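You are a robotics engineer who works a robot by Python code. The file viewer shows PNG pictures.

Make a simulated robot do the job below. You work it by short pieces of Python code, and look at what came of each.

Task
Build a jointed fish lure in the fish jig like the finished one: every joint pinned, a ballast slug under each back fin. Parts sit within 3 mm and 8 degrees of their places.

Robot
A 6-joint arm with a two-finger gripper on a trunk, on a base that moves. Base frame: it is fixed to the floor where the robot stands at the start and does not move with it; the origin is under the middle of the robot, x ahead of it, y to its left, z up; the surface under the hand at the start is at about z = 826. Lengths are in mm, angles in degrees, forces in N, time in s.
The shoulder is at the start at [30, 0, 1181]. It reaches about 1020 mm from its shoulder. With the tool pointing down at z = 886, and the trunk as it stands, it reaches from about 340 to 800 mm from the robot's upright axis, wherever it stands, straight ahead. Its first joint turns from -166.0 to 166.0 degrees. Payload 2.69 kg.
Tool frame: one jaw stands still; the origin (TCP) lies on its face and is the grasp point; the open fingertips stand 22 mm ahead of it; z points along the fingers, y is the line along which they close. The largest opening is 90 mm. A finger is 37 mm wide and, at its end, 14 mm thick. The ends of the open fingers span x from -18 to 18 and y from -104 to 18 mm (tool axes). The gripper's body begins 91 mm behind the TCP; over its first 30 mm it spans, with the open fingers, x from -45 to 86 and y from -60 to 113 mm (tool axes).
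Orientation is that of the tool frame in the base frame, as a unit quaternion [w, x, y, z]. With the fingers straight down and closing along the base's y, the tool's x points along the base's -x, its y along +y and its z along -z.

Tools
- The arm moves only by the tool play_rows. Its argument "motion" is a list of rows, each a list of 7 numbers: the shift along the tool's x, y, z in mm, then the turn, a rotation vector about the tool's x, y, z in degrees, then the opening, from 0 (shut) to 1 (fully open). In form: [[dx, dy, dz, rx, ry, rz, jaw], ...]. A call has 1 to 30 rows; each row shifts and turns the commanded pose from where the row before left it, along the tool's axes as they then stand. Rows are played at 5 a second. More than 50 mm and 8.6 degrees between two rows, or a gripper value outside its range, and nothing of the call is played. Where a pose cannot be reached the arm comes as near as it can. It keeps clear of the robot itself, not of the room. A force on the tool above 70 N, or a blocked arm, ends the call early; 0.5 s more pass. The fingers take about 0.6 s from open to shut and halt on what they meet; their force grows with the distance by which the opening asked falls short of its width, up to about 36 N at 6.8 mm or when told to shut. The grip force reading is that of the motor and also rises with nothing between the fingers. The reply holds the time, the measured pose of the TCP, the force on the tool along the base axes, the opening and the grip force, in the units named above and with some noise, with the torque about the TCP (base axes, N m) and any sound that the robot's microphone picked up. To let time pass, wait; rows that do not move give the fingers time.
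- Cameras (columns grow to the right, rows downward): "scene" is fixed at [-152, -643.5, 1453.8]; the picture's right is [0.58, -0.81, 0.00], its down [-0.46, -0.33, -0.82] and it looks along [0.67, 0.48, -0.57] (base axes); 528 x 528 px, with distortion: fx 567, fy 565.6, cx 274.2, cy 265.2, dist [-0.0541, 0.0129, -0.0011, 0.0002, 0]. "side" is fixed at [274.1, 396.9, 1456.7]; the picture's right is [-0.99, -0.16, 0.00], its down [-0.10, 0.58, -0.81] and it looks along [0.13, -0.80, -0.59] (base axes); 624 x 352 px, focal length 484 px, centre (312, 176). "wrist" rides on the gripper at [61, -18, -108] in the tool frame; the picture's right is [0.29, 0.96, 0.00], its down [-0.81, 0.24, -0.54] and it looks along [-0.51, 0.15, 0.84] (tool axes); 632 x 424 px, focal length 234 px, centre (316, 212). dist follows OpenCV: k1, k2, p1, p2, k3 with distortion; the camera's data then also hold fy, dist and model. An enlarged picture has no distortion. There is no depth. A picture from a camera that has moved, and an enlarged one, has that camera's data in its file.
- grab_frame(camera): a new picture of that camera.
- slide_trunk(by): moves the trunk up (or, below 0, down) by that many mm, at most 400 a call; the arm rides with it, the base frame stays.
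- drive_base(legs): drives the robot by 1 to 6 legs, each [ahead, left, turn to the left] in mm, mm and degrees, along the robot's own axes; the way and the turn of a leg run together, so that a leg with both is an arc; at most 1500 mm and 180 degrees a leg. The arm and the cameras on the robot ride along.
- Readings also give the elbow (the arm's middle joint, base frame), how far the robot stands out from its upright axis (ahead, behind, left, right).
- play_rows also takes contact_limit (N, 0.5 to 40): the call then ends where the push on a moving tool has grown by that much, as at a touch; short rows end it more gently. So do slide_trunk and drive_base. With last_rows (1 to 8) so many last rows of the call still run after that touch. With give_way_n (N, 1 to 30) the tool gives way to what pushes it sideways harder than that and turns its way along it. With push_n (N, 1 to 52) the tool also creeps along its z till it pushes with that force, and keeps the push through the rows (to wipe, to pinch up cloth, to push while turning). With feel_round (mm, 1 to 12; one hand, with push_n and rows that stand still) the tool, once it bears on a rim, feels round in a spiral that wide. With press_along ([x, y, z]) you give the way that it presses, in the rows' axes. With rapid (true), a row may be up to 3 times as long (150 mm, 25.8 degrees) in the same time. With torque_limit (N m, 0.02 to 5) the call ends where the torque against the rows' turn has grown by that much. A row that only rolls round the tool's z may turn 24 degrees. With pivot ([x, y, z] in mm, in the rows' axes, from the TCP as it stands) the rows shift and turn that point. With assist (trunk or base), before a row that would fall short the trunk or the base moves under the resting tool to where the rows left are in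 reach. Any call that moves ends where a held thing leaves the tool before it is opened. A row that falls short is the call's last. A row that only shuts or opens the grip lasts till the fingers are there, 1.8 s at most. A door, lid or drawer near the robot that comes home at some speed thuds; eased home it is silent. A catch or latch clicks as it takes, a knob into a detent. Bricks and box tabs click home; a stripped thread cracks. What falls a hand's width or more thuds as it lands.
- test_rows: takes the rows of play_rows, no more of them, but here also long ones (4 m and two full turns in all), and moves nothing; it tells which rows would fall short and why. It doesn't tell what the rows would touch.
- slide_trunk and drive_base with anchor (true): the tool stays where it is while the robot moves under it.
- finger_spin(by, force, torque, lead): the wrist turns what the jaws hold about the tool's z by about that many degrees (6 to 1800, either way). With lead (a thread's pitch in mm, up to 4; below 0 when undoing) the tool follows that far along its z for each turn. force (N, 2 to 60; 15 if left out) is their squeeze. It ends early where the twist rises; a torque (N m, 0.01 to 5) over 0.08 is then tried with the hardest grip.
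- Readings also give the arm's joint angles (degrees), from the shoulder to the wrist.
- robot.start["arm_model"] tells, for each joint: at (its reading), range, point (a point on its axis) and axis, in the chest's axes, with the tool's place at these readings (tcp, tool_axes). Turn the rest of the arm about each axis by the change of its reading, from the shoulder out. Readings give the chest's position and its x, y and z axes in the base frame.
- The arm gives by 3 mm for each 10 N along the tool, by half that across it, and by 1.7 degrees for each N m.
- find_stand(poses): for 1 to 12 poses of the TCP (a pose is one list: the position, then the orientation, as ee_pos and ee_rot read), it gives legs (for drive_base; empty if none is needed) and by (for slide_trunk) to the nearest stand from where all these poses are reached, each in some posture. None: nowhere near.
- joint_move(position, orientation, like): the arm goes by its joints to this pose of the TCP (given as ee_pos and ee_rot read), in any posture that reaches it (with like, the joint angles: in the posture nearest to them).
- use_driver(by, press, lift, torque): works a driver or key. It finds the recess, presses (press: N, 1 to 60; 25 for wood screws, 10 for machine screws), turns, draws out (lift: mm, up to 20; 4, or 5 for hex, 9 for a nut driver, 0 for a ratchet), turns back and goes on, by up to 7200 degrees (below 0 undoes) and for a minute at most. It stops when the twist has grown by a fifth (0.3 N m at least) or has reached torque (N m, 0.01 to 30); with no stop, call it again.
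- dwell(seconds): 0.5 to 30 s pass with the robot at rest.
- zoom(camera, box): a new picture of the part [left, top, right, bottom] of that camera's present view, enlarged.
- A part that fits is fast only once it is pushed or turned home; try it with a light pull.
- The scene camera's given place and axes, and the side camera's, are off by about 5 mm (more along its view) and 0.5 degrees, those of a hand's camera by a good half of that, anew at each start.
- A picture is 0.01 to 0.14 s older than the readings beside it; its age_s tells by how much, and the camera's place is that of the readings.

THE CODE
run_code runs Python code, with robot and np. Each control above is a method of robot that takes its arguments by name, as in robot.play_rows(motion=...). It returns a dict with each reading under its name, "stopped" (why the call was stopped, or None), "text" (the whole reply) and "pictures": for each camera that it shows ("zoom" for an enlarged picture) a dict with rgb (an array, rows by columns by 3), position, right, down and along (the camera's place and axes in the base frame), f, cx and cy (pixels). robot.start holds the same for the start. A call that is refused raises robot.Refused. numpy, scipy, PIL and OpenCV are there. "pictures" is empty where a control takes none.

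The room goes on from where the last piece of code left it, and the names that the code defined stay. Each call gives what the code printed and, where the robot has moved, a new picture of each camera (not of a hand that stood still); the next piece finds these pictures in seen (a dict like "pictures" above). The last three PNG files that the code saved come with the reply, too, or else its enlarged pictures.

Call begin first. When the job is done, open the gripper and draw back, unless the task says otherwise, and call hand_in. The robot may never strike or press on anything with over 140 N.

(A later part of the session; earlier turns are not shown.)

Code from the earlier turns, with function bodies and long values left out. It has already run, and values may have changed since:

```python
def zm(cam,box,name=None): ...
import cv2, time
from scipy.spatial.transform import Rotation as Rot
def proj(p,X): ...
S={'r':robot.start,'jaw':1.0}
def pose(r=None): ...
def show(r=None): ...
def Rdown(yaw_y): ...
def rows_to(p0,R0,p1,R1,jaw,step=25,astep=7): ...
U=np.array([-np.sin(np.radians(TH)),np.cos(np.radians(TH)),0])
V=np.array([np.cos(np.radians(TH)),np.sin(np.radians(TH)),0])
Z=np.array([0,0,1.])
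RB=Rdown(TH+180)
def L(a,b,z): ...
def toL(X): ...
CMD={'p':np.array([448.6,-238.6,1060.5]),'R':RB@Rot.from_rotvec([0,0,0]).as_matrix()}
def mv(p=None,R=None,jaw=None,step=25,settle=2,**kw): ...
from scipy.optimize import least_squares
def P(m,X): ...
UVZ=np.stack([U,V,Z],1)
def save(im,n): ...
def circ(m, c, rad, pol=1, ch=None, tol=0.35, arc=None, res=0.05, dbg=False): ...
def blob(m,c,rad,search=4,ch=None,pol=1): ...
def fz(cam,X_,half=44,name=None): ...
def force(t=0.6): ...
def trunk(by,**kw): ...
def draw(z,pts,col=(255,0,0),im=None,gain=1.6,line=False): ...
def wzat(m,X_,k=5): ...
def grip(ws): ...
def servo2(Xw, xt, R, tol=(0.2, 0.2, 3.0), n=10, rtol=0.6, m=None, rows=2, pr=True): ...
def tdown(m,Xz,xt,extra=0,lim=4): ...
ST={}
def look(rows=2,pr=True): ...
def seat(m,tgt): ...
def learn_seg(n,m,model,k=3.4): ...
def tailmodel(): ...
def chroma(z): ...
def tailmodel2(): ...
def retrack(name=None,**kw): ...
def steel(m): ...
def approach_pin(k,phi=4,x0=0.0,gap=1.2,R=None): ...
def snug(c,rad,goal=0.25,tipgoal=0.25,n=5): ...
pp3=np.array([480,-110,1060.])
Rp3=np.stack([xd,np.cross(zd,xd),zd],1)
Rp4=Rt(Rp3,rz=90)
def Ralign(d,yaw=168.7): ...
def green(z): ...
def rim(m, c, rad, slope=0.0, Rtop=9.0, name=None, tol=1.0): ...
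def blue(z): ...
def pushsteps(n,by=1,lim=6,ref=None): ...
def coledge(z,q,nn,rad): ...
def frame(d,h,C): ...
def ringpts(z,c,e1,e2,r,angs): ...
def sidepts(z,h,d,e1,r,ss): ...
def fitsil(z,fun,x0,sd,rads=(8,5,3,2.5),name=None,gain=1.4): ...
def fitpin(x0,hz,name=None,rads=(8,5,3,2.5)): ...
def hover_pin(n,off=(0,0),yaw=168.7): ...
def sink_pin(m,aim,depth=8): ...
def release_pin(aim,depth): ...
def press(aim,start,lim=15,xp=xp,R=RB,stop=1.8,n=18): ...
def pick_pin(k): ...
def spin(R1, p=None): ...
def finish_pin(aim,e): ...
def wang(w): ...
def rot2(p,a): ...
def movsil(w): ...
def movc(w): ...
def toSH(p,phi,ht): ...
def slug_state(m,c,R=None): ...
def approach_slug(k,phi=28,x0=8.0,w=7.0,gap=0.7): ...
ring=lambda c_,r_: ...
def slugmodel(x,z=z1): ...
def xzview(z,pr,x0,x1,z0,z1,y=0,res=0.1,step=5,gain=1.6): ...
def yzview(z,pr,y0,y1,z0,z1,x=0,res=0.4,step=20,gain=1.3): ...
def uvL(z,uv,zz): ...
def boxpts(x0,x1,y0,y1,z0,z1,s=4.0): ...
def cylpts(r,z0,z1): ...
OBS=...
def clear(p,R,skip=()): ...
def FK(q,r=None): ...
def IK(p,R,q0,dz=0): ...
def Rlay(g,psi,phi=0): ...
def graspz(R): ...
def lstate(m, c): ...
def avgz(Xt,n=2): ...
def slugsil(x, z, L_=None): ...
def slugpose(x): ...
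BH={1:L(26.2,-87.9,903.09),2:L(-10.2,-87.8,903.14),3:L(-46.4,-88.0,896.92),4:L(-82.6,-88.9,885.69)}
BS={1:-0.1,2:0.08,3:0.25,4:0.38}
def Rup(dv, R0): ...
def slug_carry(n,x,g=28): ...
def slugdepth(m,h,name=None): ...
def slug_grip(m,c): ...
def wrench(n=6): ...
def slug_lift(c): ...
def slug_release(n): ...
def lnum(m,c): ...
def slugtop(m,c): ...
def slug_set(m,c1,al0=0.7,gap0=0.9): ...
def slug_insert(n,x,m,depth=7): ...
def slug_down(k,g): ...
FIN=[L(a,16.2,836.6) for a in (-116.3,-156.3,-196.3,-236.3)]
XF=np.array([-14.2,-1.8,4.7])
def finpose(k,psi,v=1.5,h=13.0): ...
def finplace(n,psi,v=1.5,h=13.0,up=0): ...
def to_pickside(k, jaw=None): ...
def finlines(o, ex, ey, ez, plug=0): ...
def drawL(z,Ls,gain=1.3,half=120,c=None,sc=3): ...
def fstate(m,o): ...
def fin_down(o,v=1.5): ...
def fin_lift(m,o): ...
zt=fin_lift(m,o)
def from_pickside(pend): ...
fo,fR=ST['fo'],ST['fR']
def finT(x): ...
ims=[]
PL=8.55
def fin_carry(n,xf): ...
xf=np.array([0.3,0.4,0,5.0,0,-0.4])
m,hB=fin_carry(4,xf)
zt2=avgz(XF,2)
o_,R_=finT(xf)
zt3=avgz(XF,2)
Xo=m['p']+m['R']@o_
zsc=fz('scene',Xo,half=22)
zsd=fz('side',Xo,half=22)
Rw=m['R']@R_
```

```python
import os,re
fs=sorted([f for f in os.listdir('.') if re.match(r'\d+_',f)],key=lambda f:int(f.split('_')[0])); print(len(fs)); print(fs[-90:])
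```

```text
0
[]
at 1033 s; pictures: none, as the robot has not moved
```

```python
from scipy.spatial import ConvexHull
FOUT=np.array([(-11.0,0.4),(-2,18.4),(5,15.9),(11.7,9.4),(11,0.4)]); FT=1.85
_t=np.radians(np.arange(0,360,7.5)); _rg=lambda r_,h:np.stack([r_*np.cos(_t),r_*np.sin(_t),h+0*_t],1)
PARTS=[np.array([[a,s,b] for a,b in FOUT for s in (-FT,FT)]),np.vstack([_rg(5.5,0),_rg(5.5,1.0),_rg(4.3,2.2),_rg(2.0,3.0)]),np.vstack([_rg(4.65,0),_rg(4.65,-PL+1.2),_rg(4.3,-PL+0.35),_rg(3.45,-PL)])]
def silpts(prj,step=5):
    hs=[];out=[]
    for Pt in PARTS: q=prj(Pt); hs.append((ConvexHull(q),q,Pt))
    for i,(h,q,Pt) in enumerate(hs):
        vs=h.vertices; seg=[(vs[j],vs[(j+1)%len(vs)]) for j in range(len(vs))]; acc=0
        for a,b in seg:
            ln=np.linalg.norm(q[b]-q[a]); t=(q[b]-q[a])/ln; n=np.array([t[1],-t[0]]); s=step-acc
            while s<ln:
                f=s/ln; u=q[a]+f*(q[b]-q[a])
                if not (i==0 and min(s,ln-s)<5) and all(k==i or (hs[k][0].equations@[u[0],u[1],1]).max()>2 for k in range(3)): out.append((Pt[a]+f*(Pt[b]-Pt[a]),n))
                s+=step
            acc=ln-(s-step)
    return np.array([a for a,_ in out]),np.array([n for _,n in out])
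def samp(img,q): return cv2.remap(img,q[...,0].astype(np.float32),q[...,1].astype(np.float32),cv2.INTER_LINEAR)
def finedges(z,prj,rad):
    X_,n=silpts(prj); q=prj(X_); img=cv2.GaussianBlur(z['rgb'].astype(np.float32),(0,0),0.8); ss=np.arange(-rad-2,rad+2.01,0.25)
    pr=samp(img,q[:,None]+n[:,None]*ss[None,:,None]); sat=(pr[...,0]-pr[...,2])/(pr.sum(-1)+30)+0.6*(pr[...,0]-pr[...,1])/(pr.sum(-1)+30)
    g=-(np.roll(sat,-4,1)-np.roll(sat,4,1))[:,8:-8]; k=g.argmax(1); s=ss[8:-8][k]; st=g[np.arange(len(k)),k]
    outc=samp(img,(q+n*(s+3)[:,None])[None])[0]; inc=samp(img,(q+n*(s-3)[:,None])[None])[0]
    ok=(st>0.06)&(outc[:,2]<outc[:,0]*0.85)&(inc[:,0]>inc[:,1]*1.35)
    return X_[ok],n[ok],(q+n*s[:,None])[ok]
def finfit(views,x0,sd=(2,4,0.7,10,4,4),rads=(10,6,3,2),extra=None):
    # views: (picture, map from tool points to pixels, free picture offset?)
    x=np.r_[x0,np.zeros(2*len(views))]; xi=x.copy(); sdv=np.r_[sd,[40 if v[2] else 0.01 for v in views for _ in (0,1)]]
    def prj(x,i):
        o_,R_=finT(x); return lambda X_:views[i][1](o_+X_@R_.T)+x[6+2*i:8+2*i]
    for i,v in enumerate(views):
        if len(v)>3: x[6+2*i:8+2*i]=v[3]
    for rad in rads:
        E=[finedges(v[0],prj(x,i),rad) for i,v in enumerate(views)]
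        def res(x):
            r=np.concatenate([((prj(x,i)(X_)-e)*n).sum(1) for i,(X_,n,e) in enumerate(E) if len(X_)])/max(rad/5,0.7); r=np.sign(r)*np.sqrt(np.log1p(r*r))
            return np.r_[r,(x-xi)/sdv,extra(x) if extra else []]
        x=least_squares(res,x).x
    ims=[]
    for i,v in enumerate(views):
        f=prj(x,i); c_=f(np.array([[0,0,3.]]))[0].astype(int); h=130; x0_,y0_=max(c_[0]-h,0),max(c_[1]-h,0); im=np.zeros((2*h,2*h,3),np.uint8); cr=v[0]['rgb'][y0_:y0_+2*h,x0_:x0_+2*h]; im[:cr.shape[0],:cr.shape[1]]=np.clip(cr*1.3,0,255)
        im=cv2.resize(im,None,fx=2,fy=2,interpolation=cv2.INTER_CUBIC)
        for u in f(silpts(f)[0]): cv2.circle(im,tuple(np.round((u-[x0_,y0_]+0.5)*2).astype(int).tolist()),1,(0,255,255),-1)
        for u in E[i][2]: cv2.circle(im,tuple(np.round((u-[x0_,y0_]+0.5)*2).astype(int).tolist()),1,(0,0,255),-1)
        for u in f(np.array([[-2,s,18.4] for s in (-FT,0,FT)])): cv2.circle(im,tuple(np.round((u-[x0_,y0_]+0.5)*2).astype(int).tolist()),2,(0,255,0),-1)
        ims.append(im)
    print('  fit',np.round(x,2),[len(e[0]) for e in E]); return x,np.hstack(ims)
wv=lambda z:(z,lambda X_:P(z,X_),False)
x1,im1=finfit([wv(zt)],xf,rads=(5,3,2)); 
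sv_=(zsd,lambda X_:P(zsd,m['p']+X_@m['R'].T),True,[-2,-3])
q_=P(zt3,XF).astype(int)-150; ridge=q_+(np.array([283,352])+0.5)/2-0.5
def ex(x):
    o_,R_=finT(x); return (P(zt3,o_+R_@[-2,FT-0.2,18.3])-ridge)/1.0
x2,im2=finfit([wv(zt3),sv_],np.array([0,3.3,-0.3,14.5,-1.8,-4]),extra=ex)
save(im1,'a.png'); save(im2,'b.png')
```

```text
fit [ 0.18  0.08  0.69  5.52  1.98 -2.63  0.   -0.  ] [38]
  fit [  0.16   2.75  -1.68  14.6   -0.18  -7.    -0.    -0.    -6.06 -11.71] [43, 43]
at 1033 s; pictures: a.png, b.png
```

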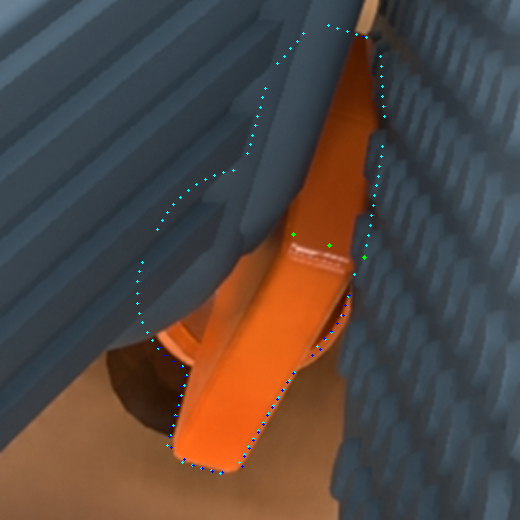

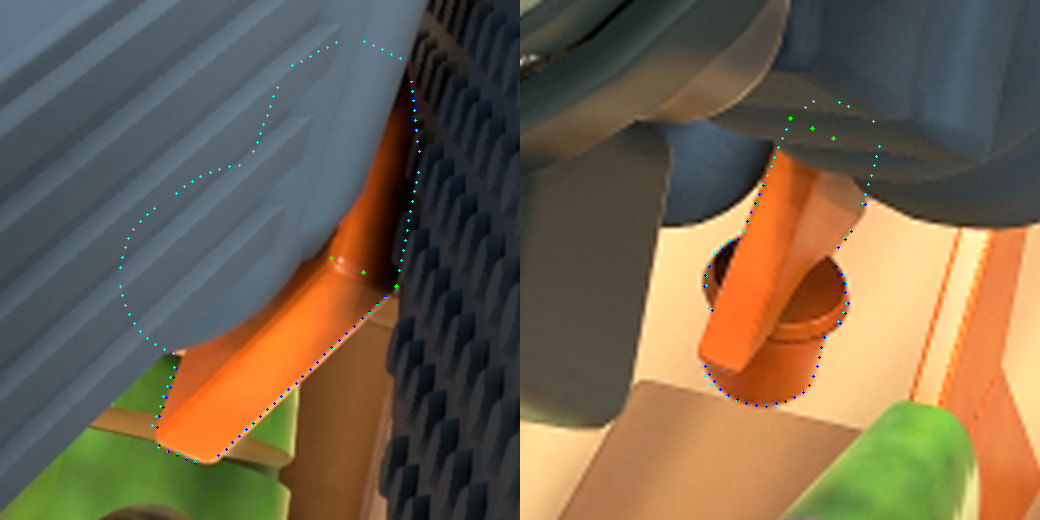

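```python
def pinhead(m,X0,name=None):
    z1=wzat(m,X0,k=6); rgb=z1['rgb'].astype(np.float32); ch=(rgb[...,1]-rgb[...,2])/(rgb.sum(-1)+30)*300
    c1,_=blob(z1,X0,3.9,search=3,ch=ch,pol=1); c1,rad,e=circ(z1,c1,3.9,pol=1,ch=ch)
    if name: save(draw(z1,ring(c1,rad),gain=1.2),name)
    return c1,rad,e
def refs(m,R0):
    out=[]
    for kind,X0,n in R0: out.append(pinhead(m,X0)[0] if kind=='pin' else rim(m,X0,4.8,BS[n])[0])
    return np.array(out)
REF=[('pin',L(-64.2,-89,895),0),('hole',BH[3],3),('pin',L(-28.2,-88.5,903.6),0)]
r0=refs(m,REF); print(toL(r0)); REF=[(k_,X_,n) for (k_,_,n),X_ in zip(REF,r0)]
xf=x2[:6].copy(); o_,R_=finT(xf); R=np.stack([-U,V,Z],1)@R_.T; xb=o_-R_[:,2]*PL
print('turn',Rot.from_matrix(CMD['R'].T@R).as_rotvec(degrees=True),'now',(m['p']+m['R']@xb-hB)@UVZ,clear(hB-Z*9-R@xb,R)[:3])
r=mv(hB+Z*4.5-R@xb,R,settle=1); show()
def fin_check(xf,side=True):
    m=look(rows=3,pr=False); dr=(refs(m,REF)-r0)@UVZ; print('refs',dr[:,:2].round(2).tolist(),m['nin'])
    zt=avgz(XF,2); o_,R_=finT(xf); vs=[wv(zt)]
    if side: zsd=fz('side',m['p']+m['R']@o_,half=22); vs.append((zsd,lambda X_:P(zsd,m['p']+X_@m['R'].T),True,[-6,-11]))
    x,im=finfit(vs,xf,sd=(1,1.5,0.3,5,1.5,2)); save(im,'a.png'); o_,R_=finT(x); xb=o_-R_[:,2]*PL
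    e=(m['p']+m['R']@xb-hB)@UVZ-np.r_[np.median(dr[:,:2],0),0]; print('plug',e,'axis',(m['R']@R_[:,2])@UVZ,'along',(m['R']@R_[:,0])@UVZ); return m,x[:6],e
m,x3,e=fin_check(xf)
```

```text
[[-65.15 -89.52 895.  ]
 [-47.01 -89.24 896.92]
 [-29.36 -88.81 903.6 ]]
turn [ -1.6    0.02 -11.8 ] now [-16.28   3.94  13.79] [(9.5, 'fingers', 'fish2'), (13.6, 'fingers', 'fish3'), (18.7, 'fingers', 'fish1')]
t 1033.6 p [ 347.3 -312.   928.6] z [-0.2254, -0.7125, -0.6644] yaw_y 175.82 F [0.4, 0.5, -0.9] T [0.02, 0.02, 0.02] w 3.6 g 33.0 stop None
refs [[1.23, 0.11], [1.22, -0.04], [1.37, 0.16]] 143
  fit [  0.46   2.52  -1.8   13.24  -2.76  -6.92   0.    -0.    -3.93 -13.56] [44, 44]
plug [-1.13  0.32  5.07] axis [0.05 0.02 1.  ] along [-1.    0.01  0.05]
at 1034 s; pictures: scene, wrist, side, a.png
```

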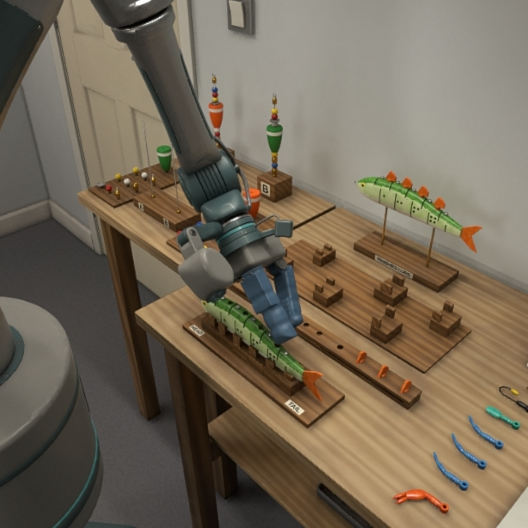

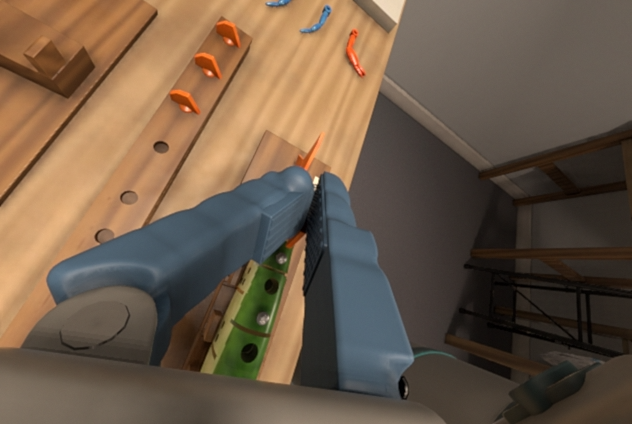

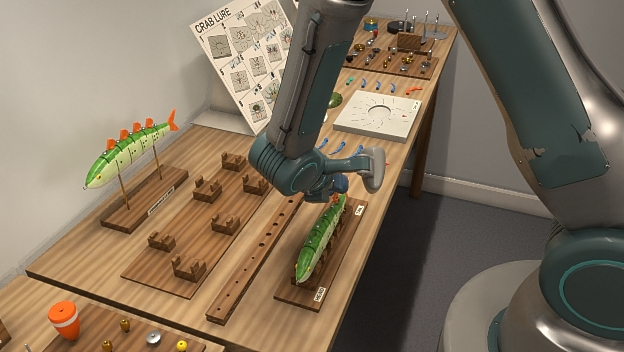

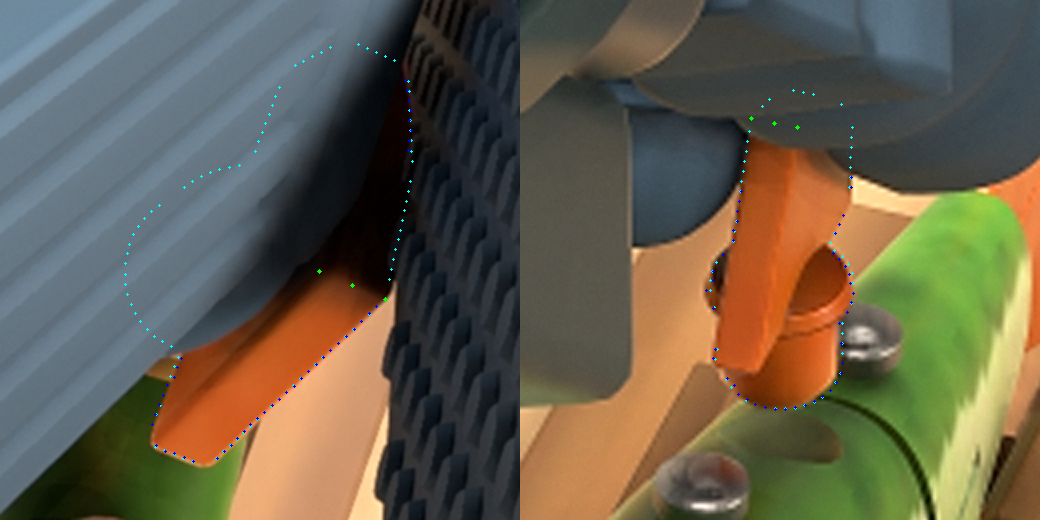

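```python
xf=(x3+x2[:6])/2
mv(CMD['p']+U*0.8-V*0.15,settle=1); r=trunk(-2); m,x4,e=fin_check(xf); show()
```

```text
refs [[1.17, 0.16], [1.15, 0.02], [1.3, 0.22]] 146
  fit [  0.21   2.6   -1.79  13.48  -1.83  -7.18   0.     0.    -2.57 -14.75] [44, 41]
plug [0.7  0.23 2.94] axis [0.03 0.02 1.  ] along [-1.    0.    0.03]
t 1034.8 p [ 347.4 -310.3  928. ] z [-0.2276, -0.7155, -0.6605] yaw_y 175.59 F [0.1, -0.5, 0.6] T [0.0, -0.02, 0.01] w 3.6 g 33.4 stop None
at 1035 s; pictures: scene, wrist, side, a.png
```

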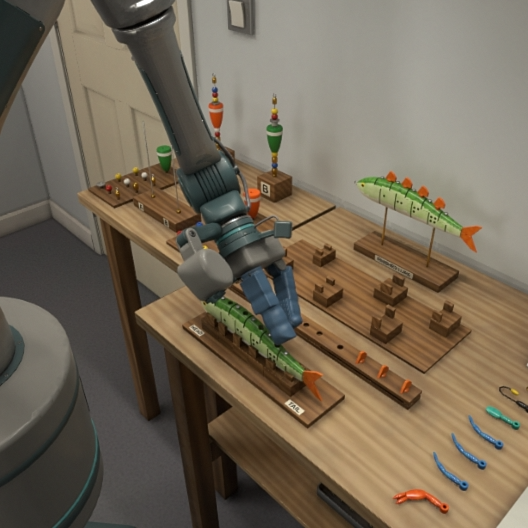

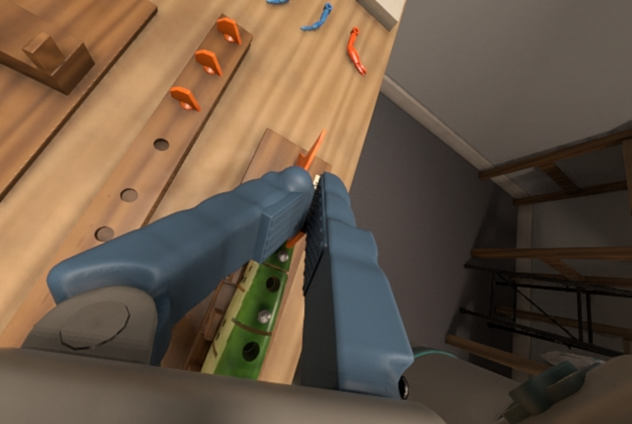

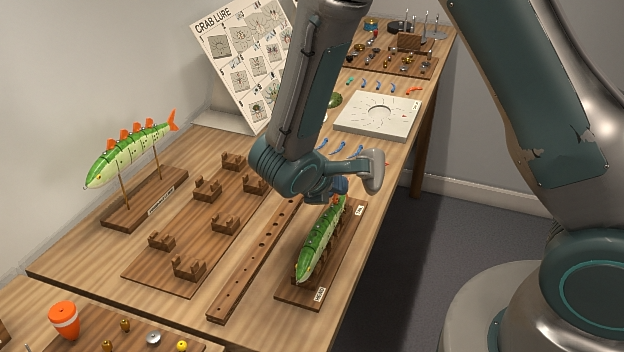

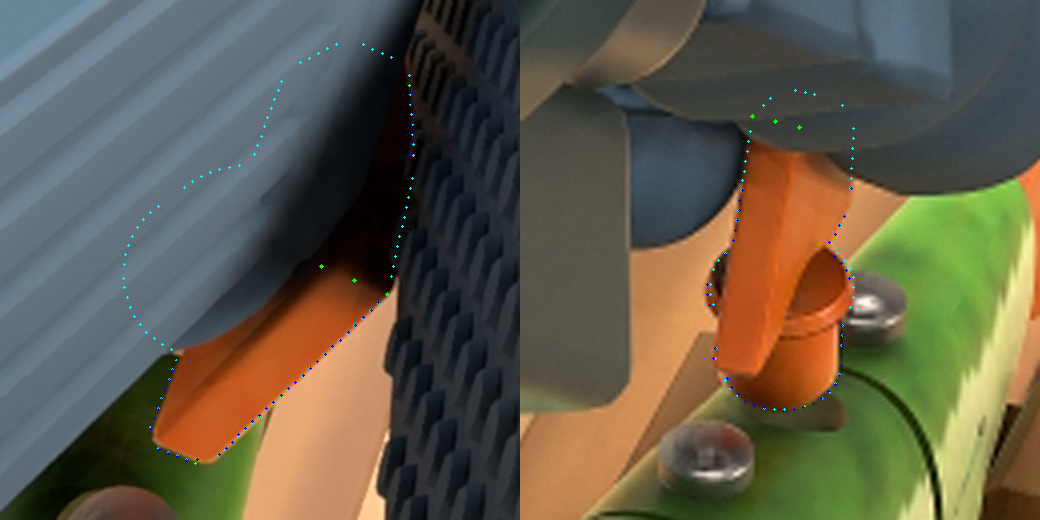

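```python
r=trunk(-5,contact_limit=3); print(force(0.5)); m,x5,e=fin_check(x4); show()
```

```text
[-0.12 -0.08 -0.4 ]
refs [[-0.81, 0.15], [-0.83, 0.02], [-0.68, 0.21]] 133
  fit [  0.22   2.52  -1.9   13.17  -1.93  -7.77  -0.     0.    -5.8  -11.36] [44, 30]
plug [ 0.21 -0.3  -2.09] axis [0.04 0.02 1.  ] along [-1.   -0.01  0.04]
t 1036.5 p [ 345.8 -311.9  922.5] z [-0.2276, -0.7155, -0.6605] yaw_y 175.59 F [-0.1, -0.1, -0.4] T [-0.02, -0.01, 0.0] w 3.6 g 33.0 stop None
at 1037 s; pictures: scene, wrist, side, a.png
```

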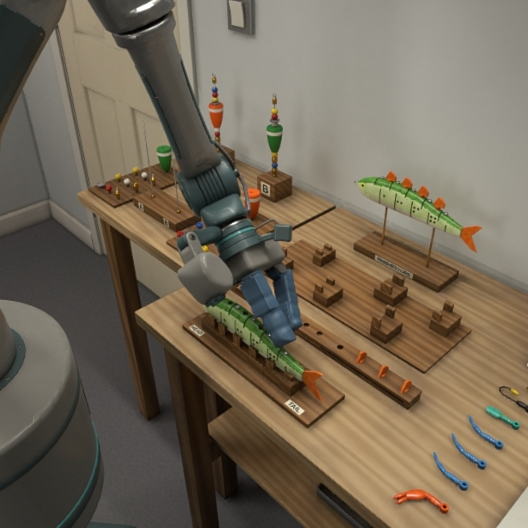

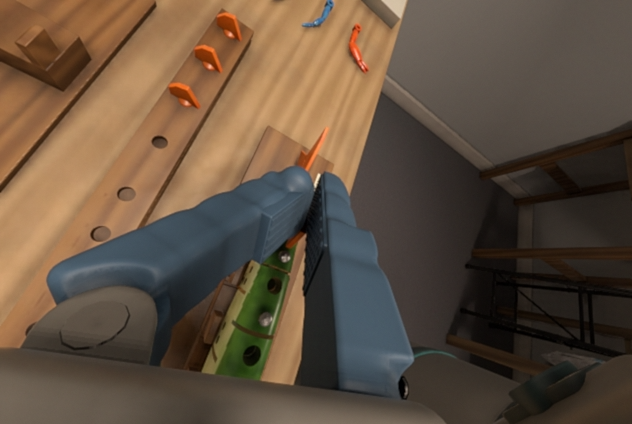

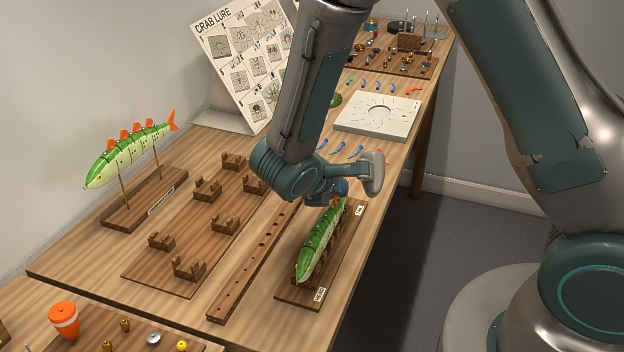

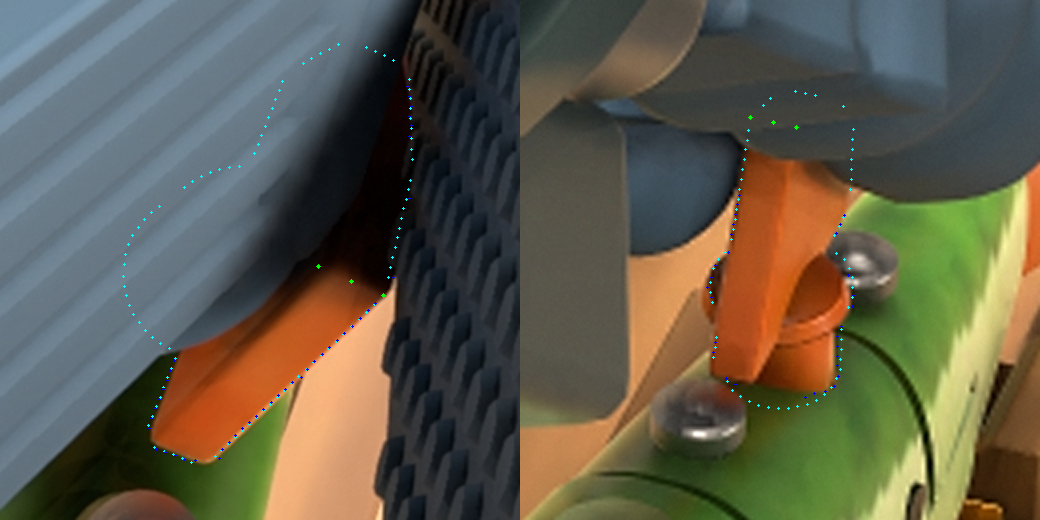

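```python
def sounds(r): return [l for l in r['text'].split('\n') if any(w in l for w in ('sound','click','thud','crack','heard'))]
def fin_push(xf,lim=6,n=8,zmin=-9.5):
    o_,R_=finT(xf); xb=o_-R_[:,2]*PL
    for i in range(n):
        r=trunk(-1); s=sounds(r); F=force(0.5); m=look(rows=3,pr=False); dr=(refs(m,REF)-r0)@UVZ; e=(m['p']+m['R']@xb-hB)@UVZ-np.r_[np.median(dr[:,:2],0),0]
        print(F,e,S['r']['gripper_width'],S['r']['grip_force'],s)
        if F[2]>lim or np.abs(F[:2]).max()>4 or r['stopped'] or e[2]<zmin: break
    return m
m=fin_push(x5,lim=5); m,x6,e=fin_check(x5)
```

```text
[-1.29  0.16  0.  ] [ 0.35 -0.19 -2.91] 3.6 33.2 []
[-2.37 -0.13  1.7 ] [-0.31 -0.08 -4.2 ] 3.6 32.9 ['heard: snap']
[-2.29 -0.25  2.4 ] [-0.31 -0.13 -4.18] 3.6 33.1 []
[-3.02  0.71  5.3 ] [-0.3  -0.18 -4.29] 3.6 33.0 []
refs [[1.33, 0.23], [1.24, 0.11], [1.34, 0.29]] 139
  fit [  0.31   2.65  -2.02  13.89  -1.84  -7.4   -0.    -0.    -2.59 -11.08] [43, 31]
plug [-0.35  0.03 -4.44] axis [0.03 0.01 1.  ] along [-1.   -0.    0.03]
at 1041 s; pictures: scene, wrist, side, a.png
```

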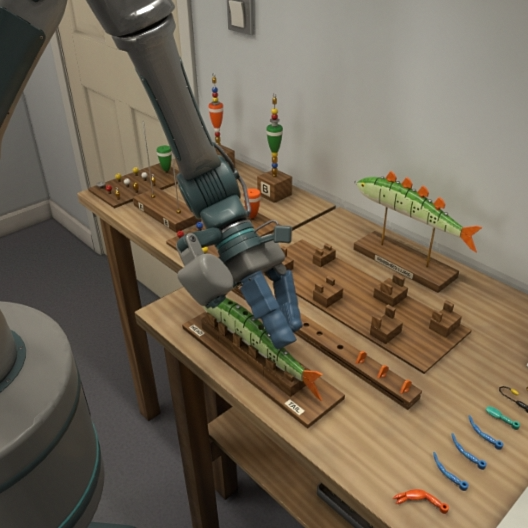

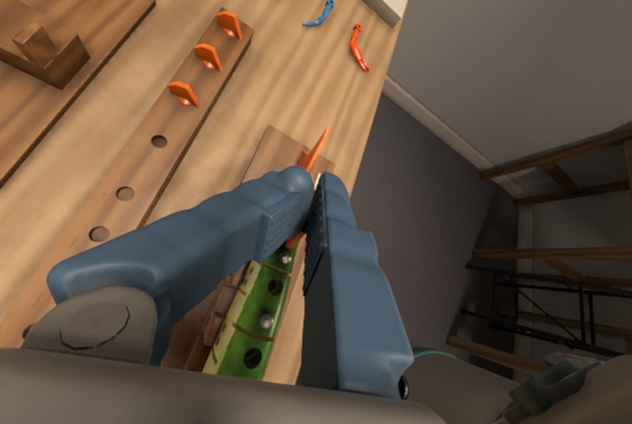

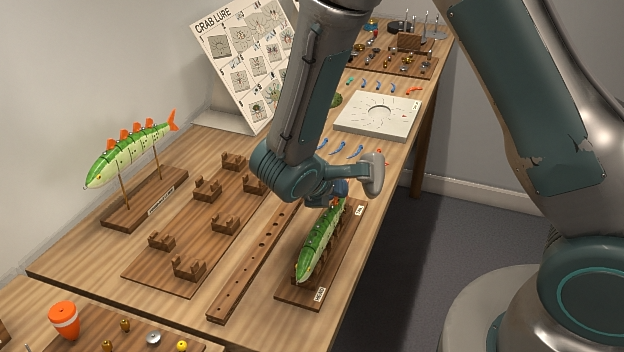

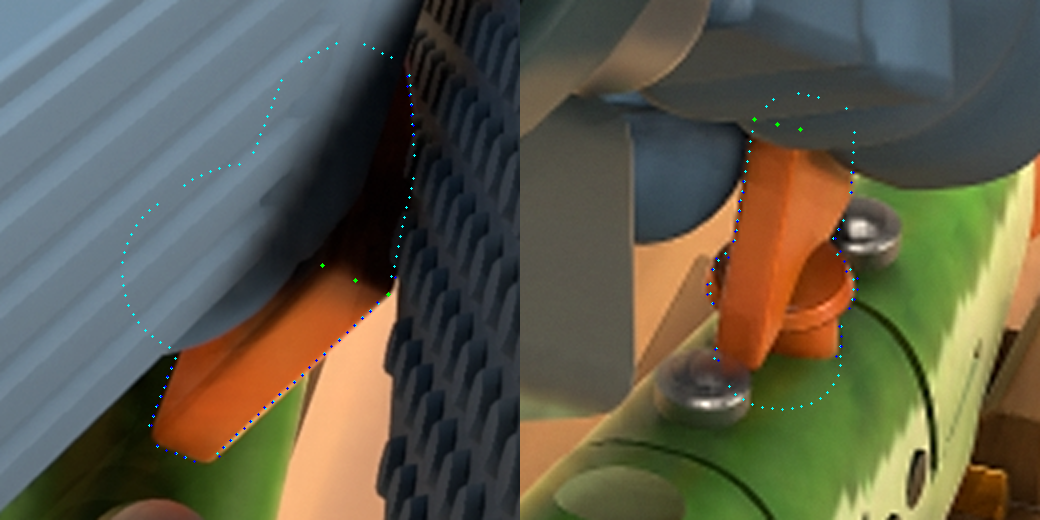

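```python
def fin_release():
    trunk(1); r=grip([10]); print(sounds(r)); mv(CMD['p']+CMD['R'][:,1]*1.8+Z*1.5,settle=1); r=trunk(45,contact_limit=4); print(sounds(r))
    mv(CMD['p']+Z*25); r=trunk(-25)
fin_release(); m=look(rows=3)
fz('scene',BH[4]+Z*8,half=30,name='a.png'); fz('side',BH[4]+Z*8,half=30,name='b.png'); print(S['r']['chest position'])
```

```text
grip w 9.8 g 0.2 F [ 0.61  0.49 -0.2 ]
[]
[]
true [-87.81 -90.55 965.13] rot [-0.   -0.09 -0.09] | t-cmd [ 0.98 -2.12 -2.49] t-read [ 1.67  0.56 -0.27] n 155 777 e 0.040 sd [0.12 0.14 0.08]
[2.5, -0.7, 1118.2]
at 1049 s; pictures: scene, wrist, side, a.png, b.png
```

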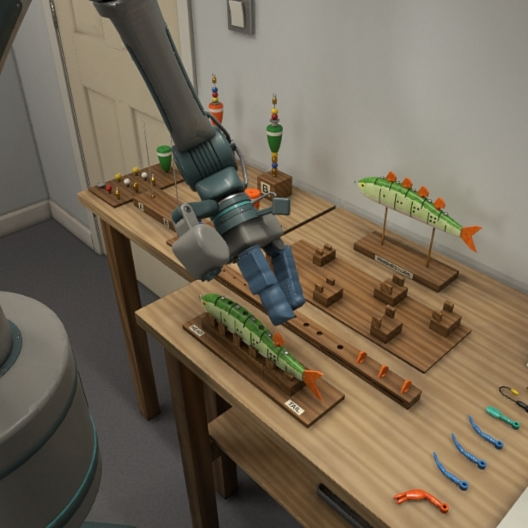

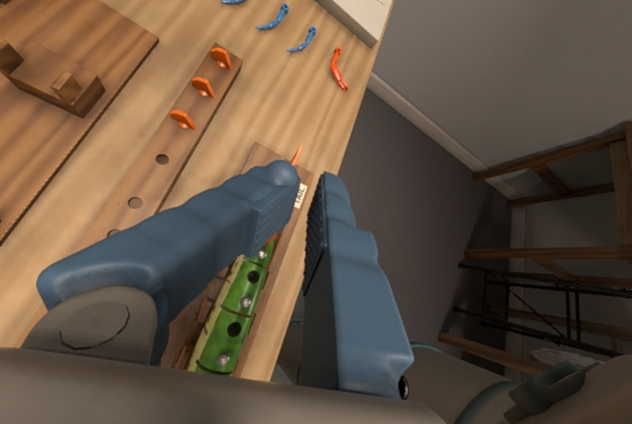

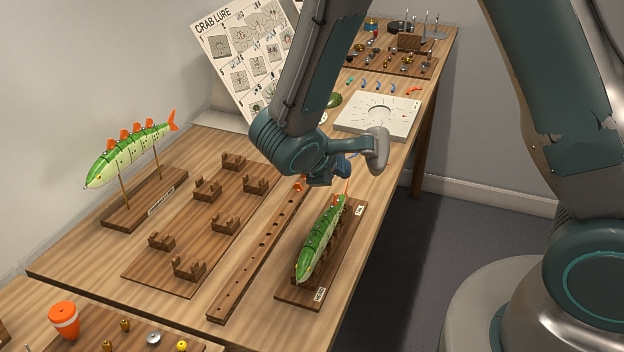

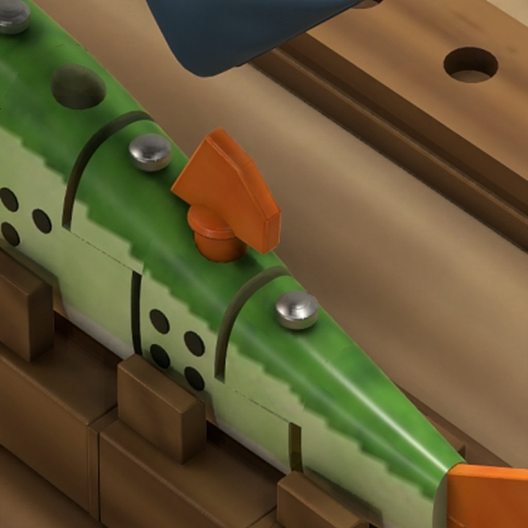

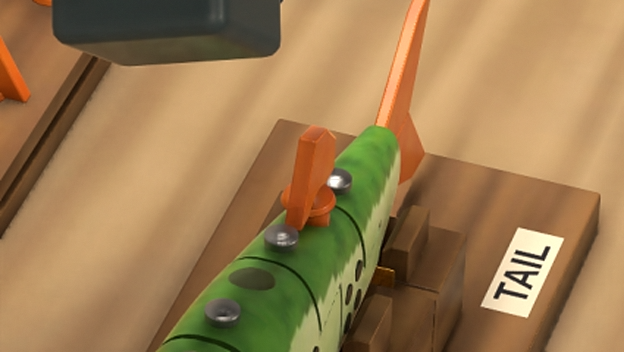

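```python
OBS['fin4']=(-94,-70,-92,-87,885,909)
def finh(psi): t=np.radians(psi); return 19.2*np.cos(t)+3.3*np.sin(t)-2.0
def finpose(k,psi,yaw=0,v=1.0):
    R=Rlay(-90-yaw,psi); d=R[:,2]*[1,1,0]; d/=np.linalg.norm(d); return FIN[k]+U*0.35+d*v+Z*finh(psi)-R@np.array([XF[0],-3.0,XF[2]]),R
print((Rlay(-110,58)[:,2])@UVZ)
OBS['crab']=(-420,-300,-140,200,818,850); OBS['board']=(-700,-290,170,400,818,1100)
for k in (1,2,3):
    OBS['nb']=(-240,toL(FIN[k])[0]-37.5,4,29,836,855.5) if k<3 else (0,1,0,1,0,1)
    for psi in (54,58,61):
        print(k,psi,round(finh(psi),1),' | '.join('y%d %s'%(y,' '.join(map(str,clear(*finpose(k,psi,y),skip=[('fingers','strip')])[0]))) for y in (0,10,15,20,25)))
OBS.pop('nb')
for n in (3,2,1):
    for psi in (58,61):
        R=Rlay(0,psi); print(n,psi,clear(L(toL(BH[n])[0]-1,-88.5,{3:899,2:903,1:903}[n]+finh(psi))-R@XF,R)[:4])
```

```text
[ 0.29  0.8  -0.53]
1 54 12.0 y0 -2.7 box fish7 | y10 -3.0 box fish7 | y15 -3.0 box fish7 | y20 2.4 box fish7 | y25 2.7 housing fish7
1 58 11.0 y0 -3.0 box fish7 | y10 -3.9 box fish7 | y15 -3.5 box fish7 | y20 -0.8 housing fish7 | y25 -2.8 housing fish7
1 61 10.2 y0 -2.6 box fish7 | y10 -3.8 box fish7 | y15 -3.2 box fish7 | y20 -3.5 housing fish7 | y25 -3.4 housing fish7
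2 54 12.0 y0 7.0 box fish7 | y10 6.9 housing fish7 | y15 4.6 housing fish7 | y20 3.0 housing fish7 | y25 3.8 housing fish7
2 58 11.0 y0 3.8 housing fish7 | y10 -0.7 housing fish7 | y15 -0.8 housing fish7 | y20 -3.0 housing fish7 | y25 3.7 housing fish7
2 61 10.2 y0 -0.9 housing fish7 | y10 -3.9 housing fish7 | y15 -3.1 housing fish7 | y20 -3.1 housing fish7 | y25 3.3 housing fish7
3 54 12.0 y0 12.4 housing fish7 | y10 20.0 housing fish7 | y15 21.7 unit crab | y20 21.7 unit crab | y25 21.7 unit crab
3 58 11.0 y0 4.8 housing fish7 | y10 15.7 unit crab | y15 15.7 unit crab | y20 15.7 unit crab | y25 15.7 unit crab
3 61 10.2 y0 3.0 housing fish7 | y10 11.1 unit crab | y15 11.1 unit crab | y20 11.1 unit crab | y25 11.1 unit crab
3 58 [(11.4, 'fingers', 'fish1'), (21.7, 'fingers', 'fish2'), (24.1, 'box', 'fish1'), (29.2, 'box', 'fish0')]
3 61 [(9.4, 'fingers', 'fish1'), (18.3, 'box', 'fish1'), (20.2, 'fingers', 'fish2'), (23.3, 'box', 'fish0')]
2 58 [(15.4, 'fingers', 'fish1'), (33.1, 'box', 'fish0'), (37.3, 'fingers', 'fish0'), (44.6, 'box', 'fish1')]
2 61 [(13.4, 'fingers', 'fish1'), (27.3, 'box', 'fish0'), (34.2, 'fingers', 'fish0'), (40.8, 'housing', 'fish0')]
1 58 [(15.4, 'fingers', 'fish1'), (20.5, 'fingers', 'fish0'), (34.7, 'box', 'fish0'), (46.2, 'housing', 'fish0')]
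1 61 [(13.4, 'fingers', 'fish1'), (18.5, 'fingers', 'fish0'), (29.6, 'box', 'fish0'), (40.9, 'housing', 'fish0')]
at 1049 s; pictures: none, as the robot has not moved
```

```python
OBS['fish7']=(-173,-150,-91.5,-86,850,888); OBS['fish8']=(-150,-140,-92,-85,850,882)
for k in (1,2):
    OBS['nb']=(-240,toL(FIN[k])[0]-37.5,4,29,836,855.5)
    for psi in (51,55,58):
        print(k,psi,round(finh(psi),1),' | '.join('y%d %s'%(y,' '.join(map(str,clear(*finpose(k,psi,y,-0.5),skip=[('fingers','strip')])[0]))) for y in (0,25,30,35,40,45,55)))
OBS.pop('nb')
for k,psi,yaw in ((1,56,42),(2,55,0),(3,56,0)):
    q=[40,26,0,98,0,54,150-yaw]
    for ps in (0,10,20,30,40,psi): q,e=IK(*finpose(k,ps,yaw),q,-25)
    print(k,q,round(e,1))
```

```text
1 51 12.6 y0 2.9 box fish7 | y25 8.3 fingers nb | y30 7.7 housing fish7 | y35 6.7 housing fish7 | y40 6.8 housing fish7 | y45 7.0 housing fish7 | y55 7.9 fingers nb
1 55 11.7 y0 -2.4 box fish7 | y25 3.2 housing fish7 | y30 0.9 housing fish7 | y35 -0.0 housing fish7 | y40 -0.0 housing fish7 | y45 0.4 housing fish7 | y55 5.7 fingers nb
1 58 11.0 y0 -2.1 box fish8 | y25 -0.8 housing fish7 | y30 -1.8 housing fish7 | y35 -2.3 housing fish7 | y40 -2.7 housing fish7 | y45 0.3 housing fish7 | y55 3.9 fingers nb
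2 51 12.6 y0 7.5 box fish7 | y25 7.9 housing fish7 | y30 7.8 fingers nb | y35 7.5 fingers nb | y40 7.3 fingers nb | y45 7.4 fingers nb | y55 7.9 fingers nb
2 55 11.7 y0 7.0 box fish7 | y25 4.4 housing fish7 | y30 5.8 fingers nb | y35 5.3 fingers nb | y40 5.1 fingers nb | y45 5.1 fingers nb | y55 5.7 fingers nb
2 58 11.0 y0 3.9 housing fish7 | y25 4.3 housing fish7 | y30 4.5 fingers nb | y35 4.1 fingers nb | y40 3.8 fingers nb | y45 3.7 fingers nb | y55 3.9 fingers nb
code153:4: RuntimeWarning: invalid value encountered in divide
  R=Rlay(-90-yaw,psi); d=R[:,2]*[1,1,0]; d/=np.linalg.norm(d); return FIN[k]+U*0.35+d*v+Z*finh(psi)-R@np.array([XF[0],-3.0,XF[2]]),R
Traceback (most recent call last):
  File "code154", line 9, in <module>
    for ps in (0,10,20,30,40,psi): q,e=IK(*finpose(k,ps,yaw),q,-25)
                                       ~~^^^^^^^^^^^^^^^^^^^^^^^^^^
  File "code102", line 43, in IK
    o=least_squares(f,q[ix]); f(o.x); return q,np.linalg.norm(o.fun)
ValueError: Residuals are not finite in the initial point.
at 1049 s; pictures: none, as the robot has not moved
```

```python
def to_pickside(k,psi,jaw=None):
    p,R=finpose(k,psi); pu=p.copy(); pu[2]=1010; c0=CMD['p'].copy(); c0[2]=max(c0[2],1000)
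    mv(c0,settle=0); mv(c0,RB,jaw=jaw,settle=0)
    dz=int(S['r']['chest position'][2]-1085)
    if dz>15: mv(c0+Z*dz,settle=0); trunk(-dz,contact_limit=8)
    for f,y in ((0.33,78.6),(0.67,-11.4),(1,-101.4)): r=mv(c0+(pu-c0)*f,Rdown(y),settle=0); assert not r['stopped']
    t=robot.test_rows(motion=rows_to(CMD['p'],CMD['R'],p+Z*100,R,S['jaw'],step=50))['text']; assert 'every row' in t,t
    r=mv(p+Z*100,R); print(r['joint angles']); return look(rows=3)
def fin_down(k,psi,v=-0.7):
    o=FIN[k]+U*0.35; R=Rlay(-90,psi); xt=np.array([XF[0],-3.6,XF[2]]); h=finh(psi); Xw=o+V*v+Z*h
    mv(Xw+Z*22-R@xt,R,contact_limit=4); m=look(rows=3); print(clear(Xw-R@xt,R,skip=[('fingers','strip')])[:3])
    global fo,fR
    fo=m['R'].T@(o-m['p']); fR=m['R'].T@np.stack([V,U,Z],1); zt=avgz(fo+fR@[0,0,8],2); x,im=finfit([wv(zt)],np.zeros(6),sd=(1,1,0.05,0.2,0.2,3),rads=(8,4,2)); save(im,'b.png'); o=o+V*x[0]+U*x[1]; print('fin at',toL(o))
    Xw=o+V*v+Z*h; mv(Xw+Z*9-R@xt,R,contact_limit=4); m=servo2(Xw+Z*9,xt,R,tol=(0.35,0.5,2),rows=3,pr=False); print('v %.2f y %.2f h %.2f'%fstate(m,o))
    tdown(m,Xw[2]+2,xt,lim=3)
    for i in range(8):
        F=force(); m=look(rows=3,pr=False); s=fstate(m,o); print(F,'v %.2f y %.2f h %.2f'%s)
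        if F[2]>1.8 or s[2]<h-0.6: break
        if s[2]>h+0.3 and (abs(s[1]+2.8)>0.5 or abs(s[0]-v)>0.6): mv(CMD['p']+R[:,1]*(s[1]+2.8)*0.6-V*(s[0]-v)*0.6)
        trunk(-1)
    z1=wzat(m,o+Z*8,k=6); save(drawL(z1,finlines(o,V,U,Z),c=o+Z*8,half=130,sc=2),'a.png'); return m,o
m=to_pickside(1,51,jaw=11/90); m,o=fin_down(1,51); fz('scene',L(-150,-80,890),half=35,name='c.png');
```

```text
[57.8, 27.4, 0.0, 125.4, 108.7, 36.6, 33.6]
true [-159.06   22.6   963.92] rot [ 0.04  0.05 -0.08] | t-cmd [-0.11  0.11  0.68] t-read [ 1.47 -1.92 -1.38] n 400 900 e 0.098 sd [0.04 0.07 0.09]
true [-159.39   21.68  886.47] rot [ 0.06  0.07 -0.07] | t-cmd [0.16 0.89 1.23] t-read [ 0.53  0.24 -0.13] n 182 467 e 0.102 sd [0.06 0.15 0.14]
[(2.7, 'box', 'fish7'), (3.5, 'housing', 'fin4'), (4.8, 'box', 'fish6')]
  fit [ 0.21 -0.1  -0.   -0.   -0.01  0.06  0.   -0.  ] [12]
fin at [-156.05   16.41  836.6 ]
v -1.09 y -3.69 h 21.06
STOP the force on the tool changed by as much as was asked; the commanded pose is now the measured one
[1.12 1.   2.7 ] v -0.79 y -3.64 h 20.77
at 1074 s; pictures: scene, wrist, side, b.png, a.png, c.png
```

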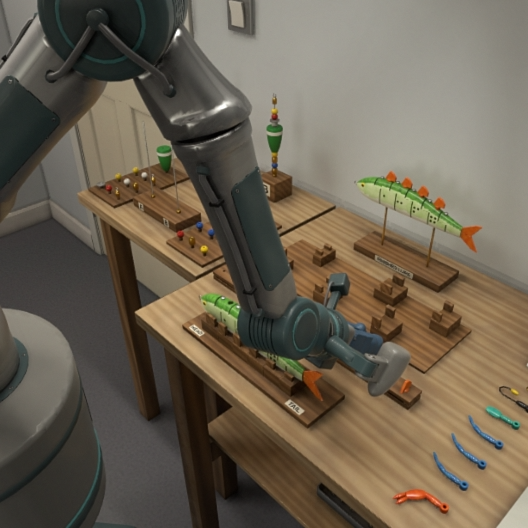

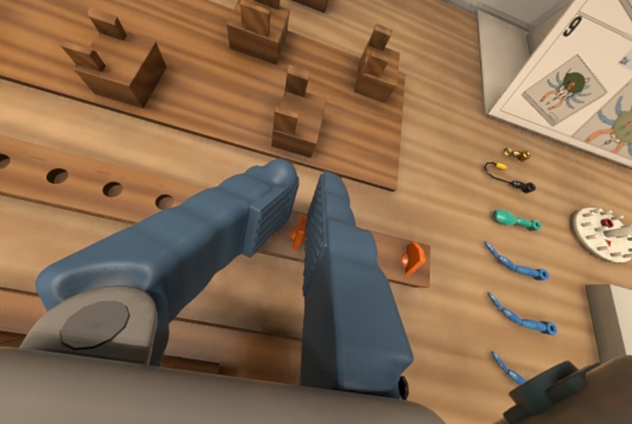

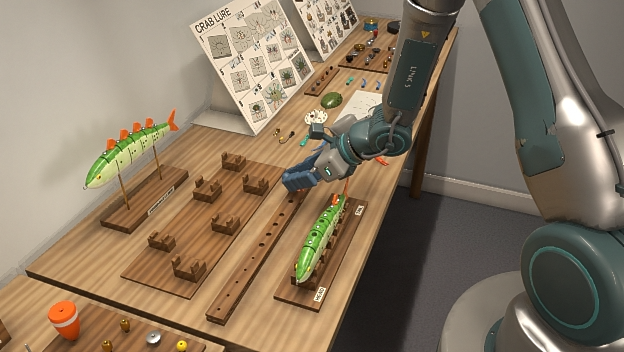

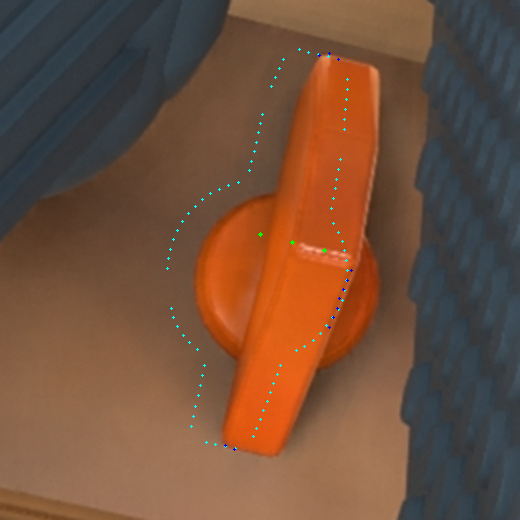

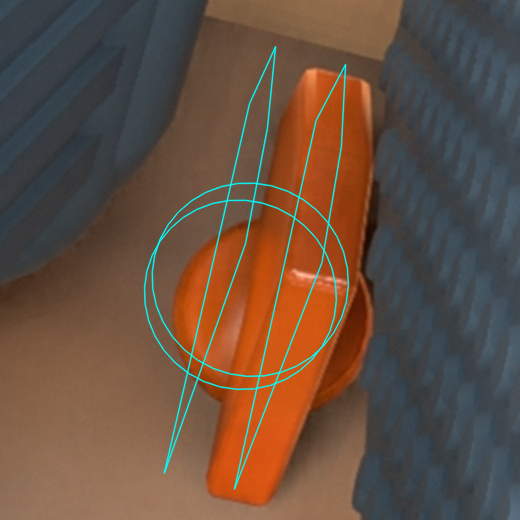

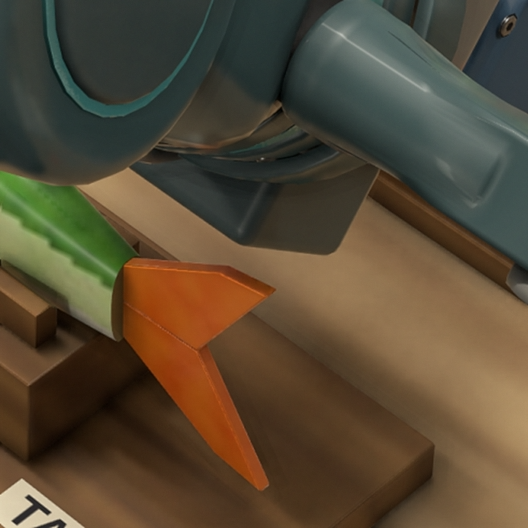

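```python
def fin_where(m,o0,name=None):
    global fo,fR
    fo=m['R'].T@(o0-m['p']); fR=m['R'].T@np.stack([V,U,Z],1); zt=avgz(fo+fR@[0,0,8],1)
    rgb=zt['rgb'].astype(np.float32); sat=(rgb[...,0]-rgb[...,2])/(rgb.sum(-1)+30)+0.6*(rgb[...,0]-rgb[...,1])/(rgb.sum(-1)+30)
    X_,n=silpts(lambda X_:P(zt,fo+X_@fR.T)); best=[]
    for dv in np.arange(-2,2.1,0.25):
        for du in np.arange(-3.5,3.6,0.25):
            q=P(zt,fo+(X_+[dv,du,0])@fR.T); best.append((float(np.clip(samp(sat,(q-n*3)[None])-samp(sat,(q+n*3)[None]),-0.3,0.3).sum()),dv,du))
    _,dv,du=max(best); x,im=finfit([wv(zt)],np.array([dv,du,0,0,0,0]),sd=(1,1,0.05,0.3,0.3,5),rads=(5,3,2))
    if name: save(im,name)
    return o0+V*x[0]+U*x[1],x
trunk(5); m=look(rows=3); o,x=fin_where(m,FIN[1],'a.png'); print(toL(o),'v %.2f y %.2f h %.2f'%fstate(m,o))
```

```text
true [-159.89   21.12  875.29] rot [ 0.07 -0.06  0.06] | t-cmd [-0.18  0.26 -1.08] t-read [ 0.51 -0.92 -1.61] n 170 444 e 0.117 sd [0.05 0.16 0.17]
  fit [-0.49 -1.86 -0.01 -0.34 -0.22  1.29  0.    0.  ] [89]
[-158.16   15.71  836.6 ] v 0.15 y -1.67 h 24.70
at 1075 s; pictures: scene, wrist, side, a.png
```

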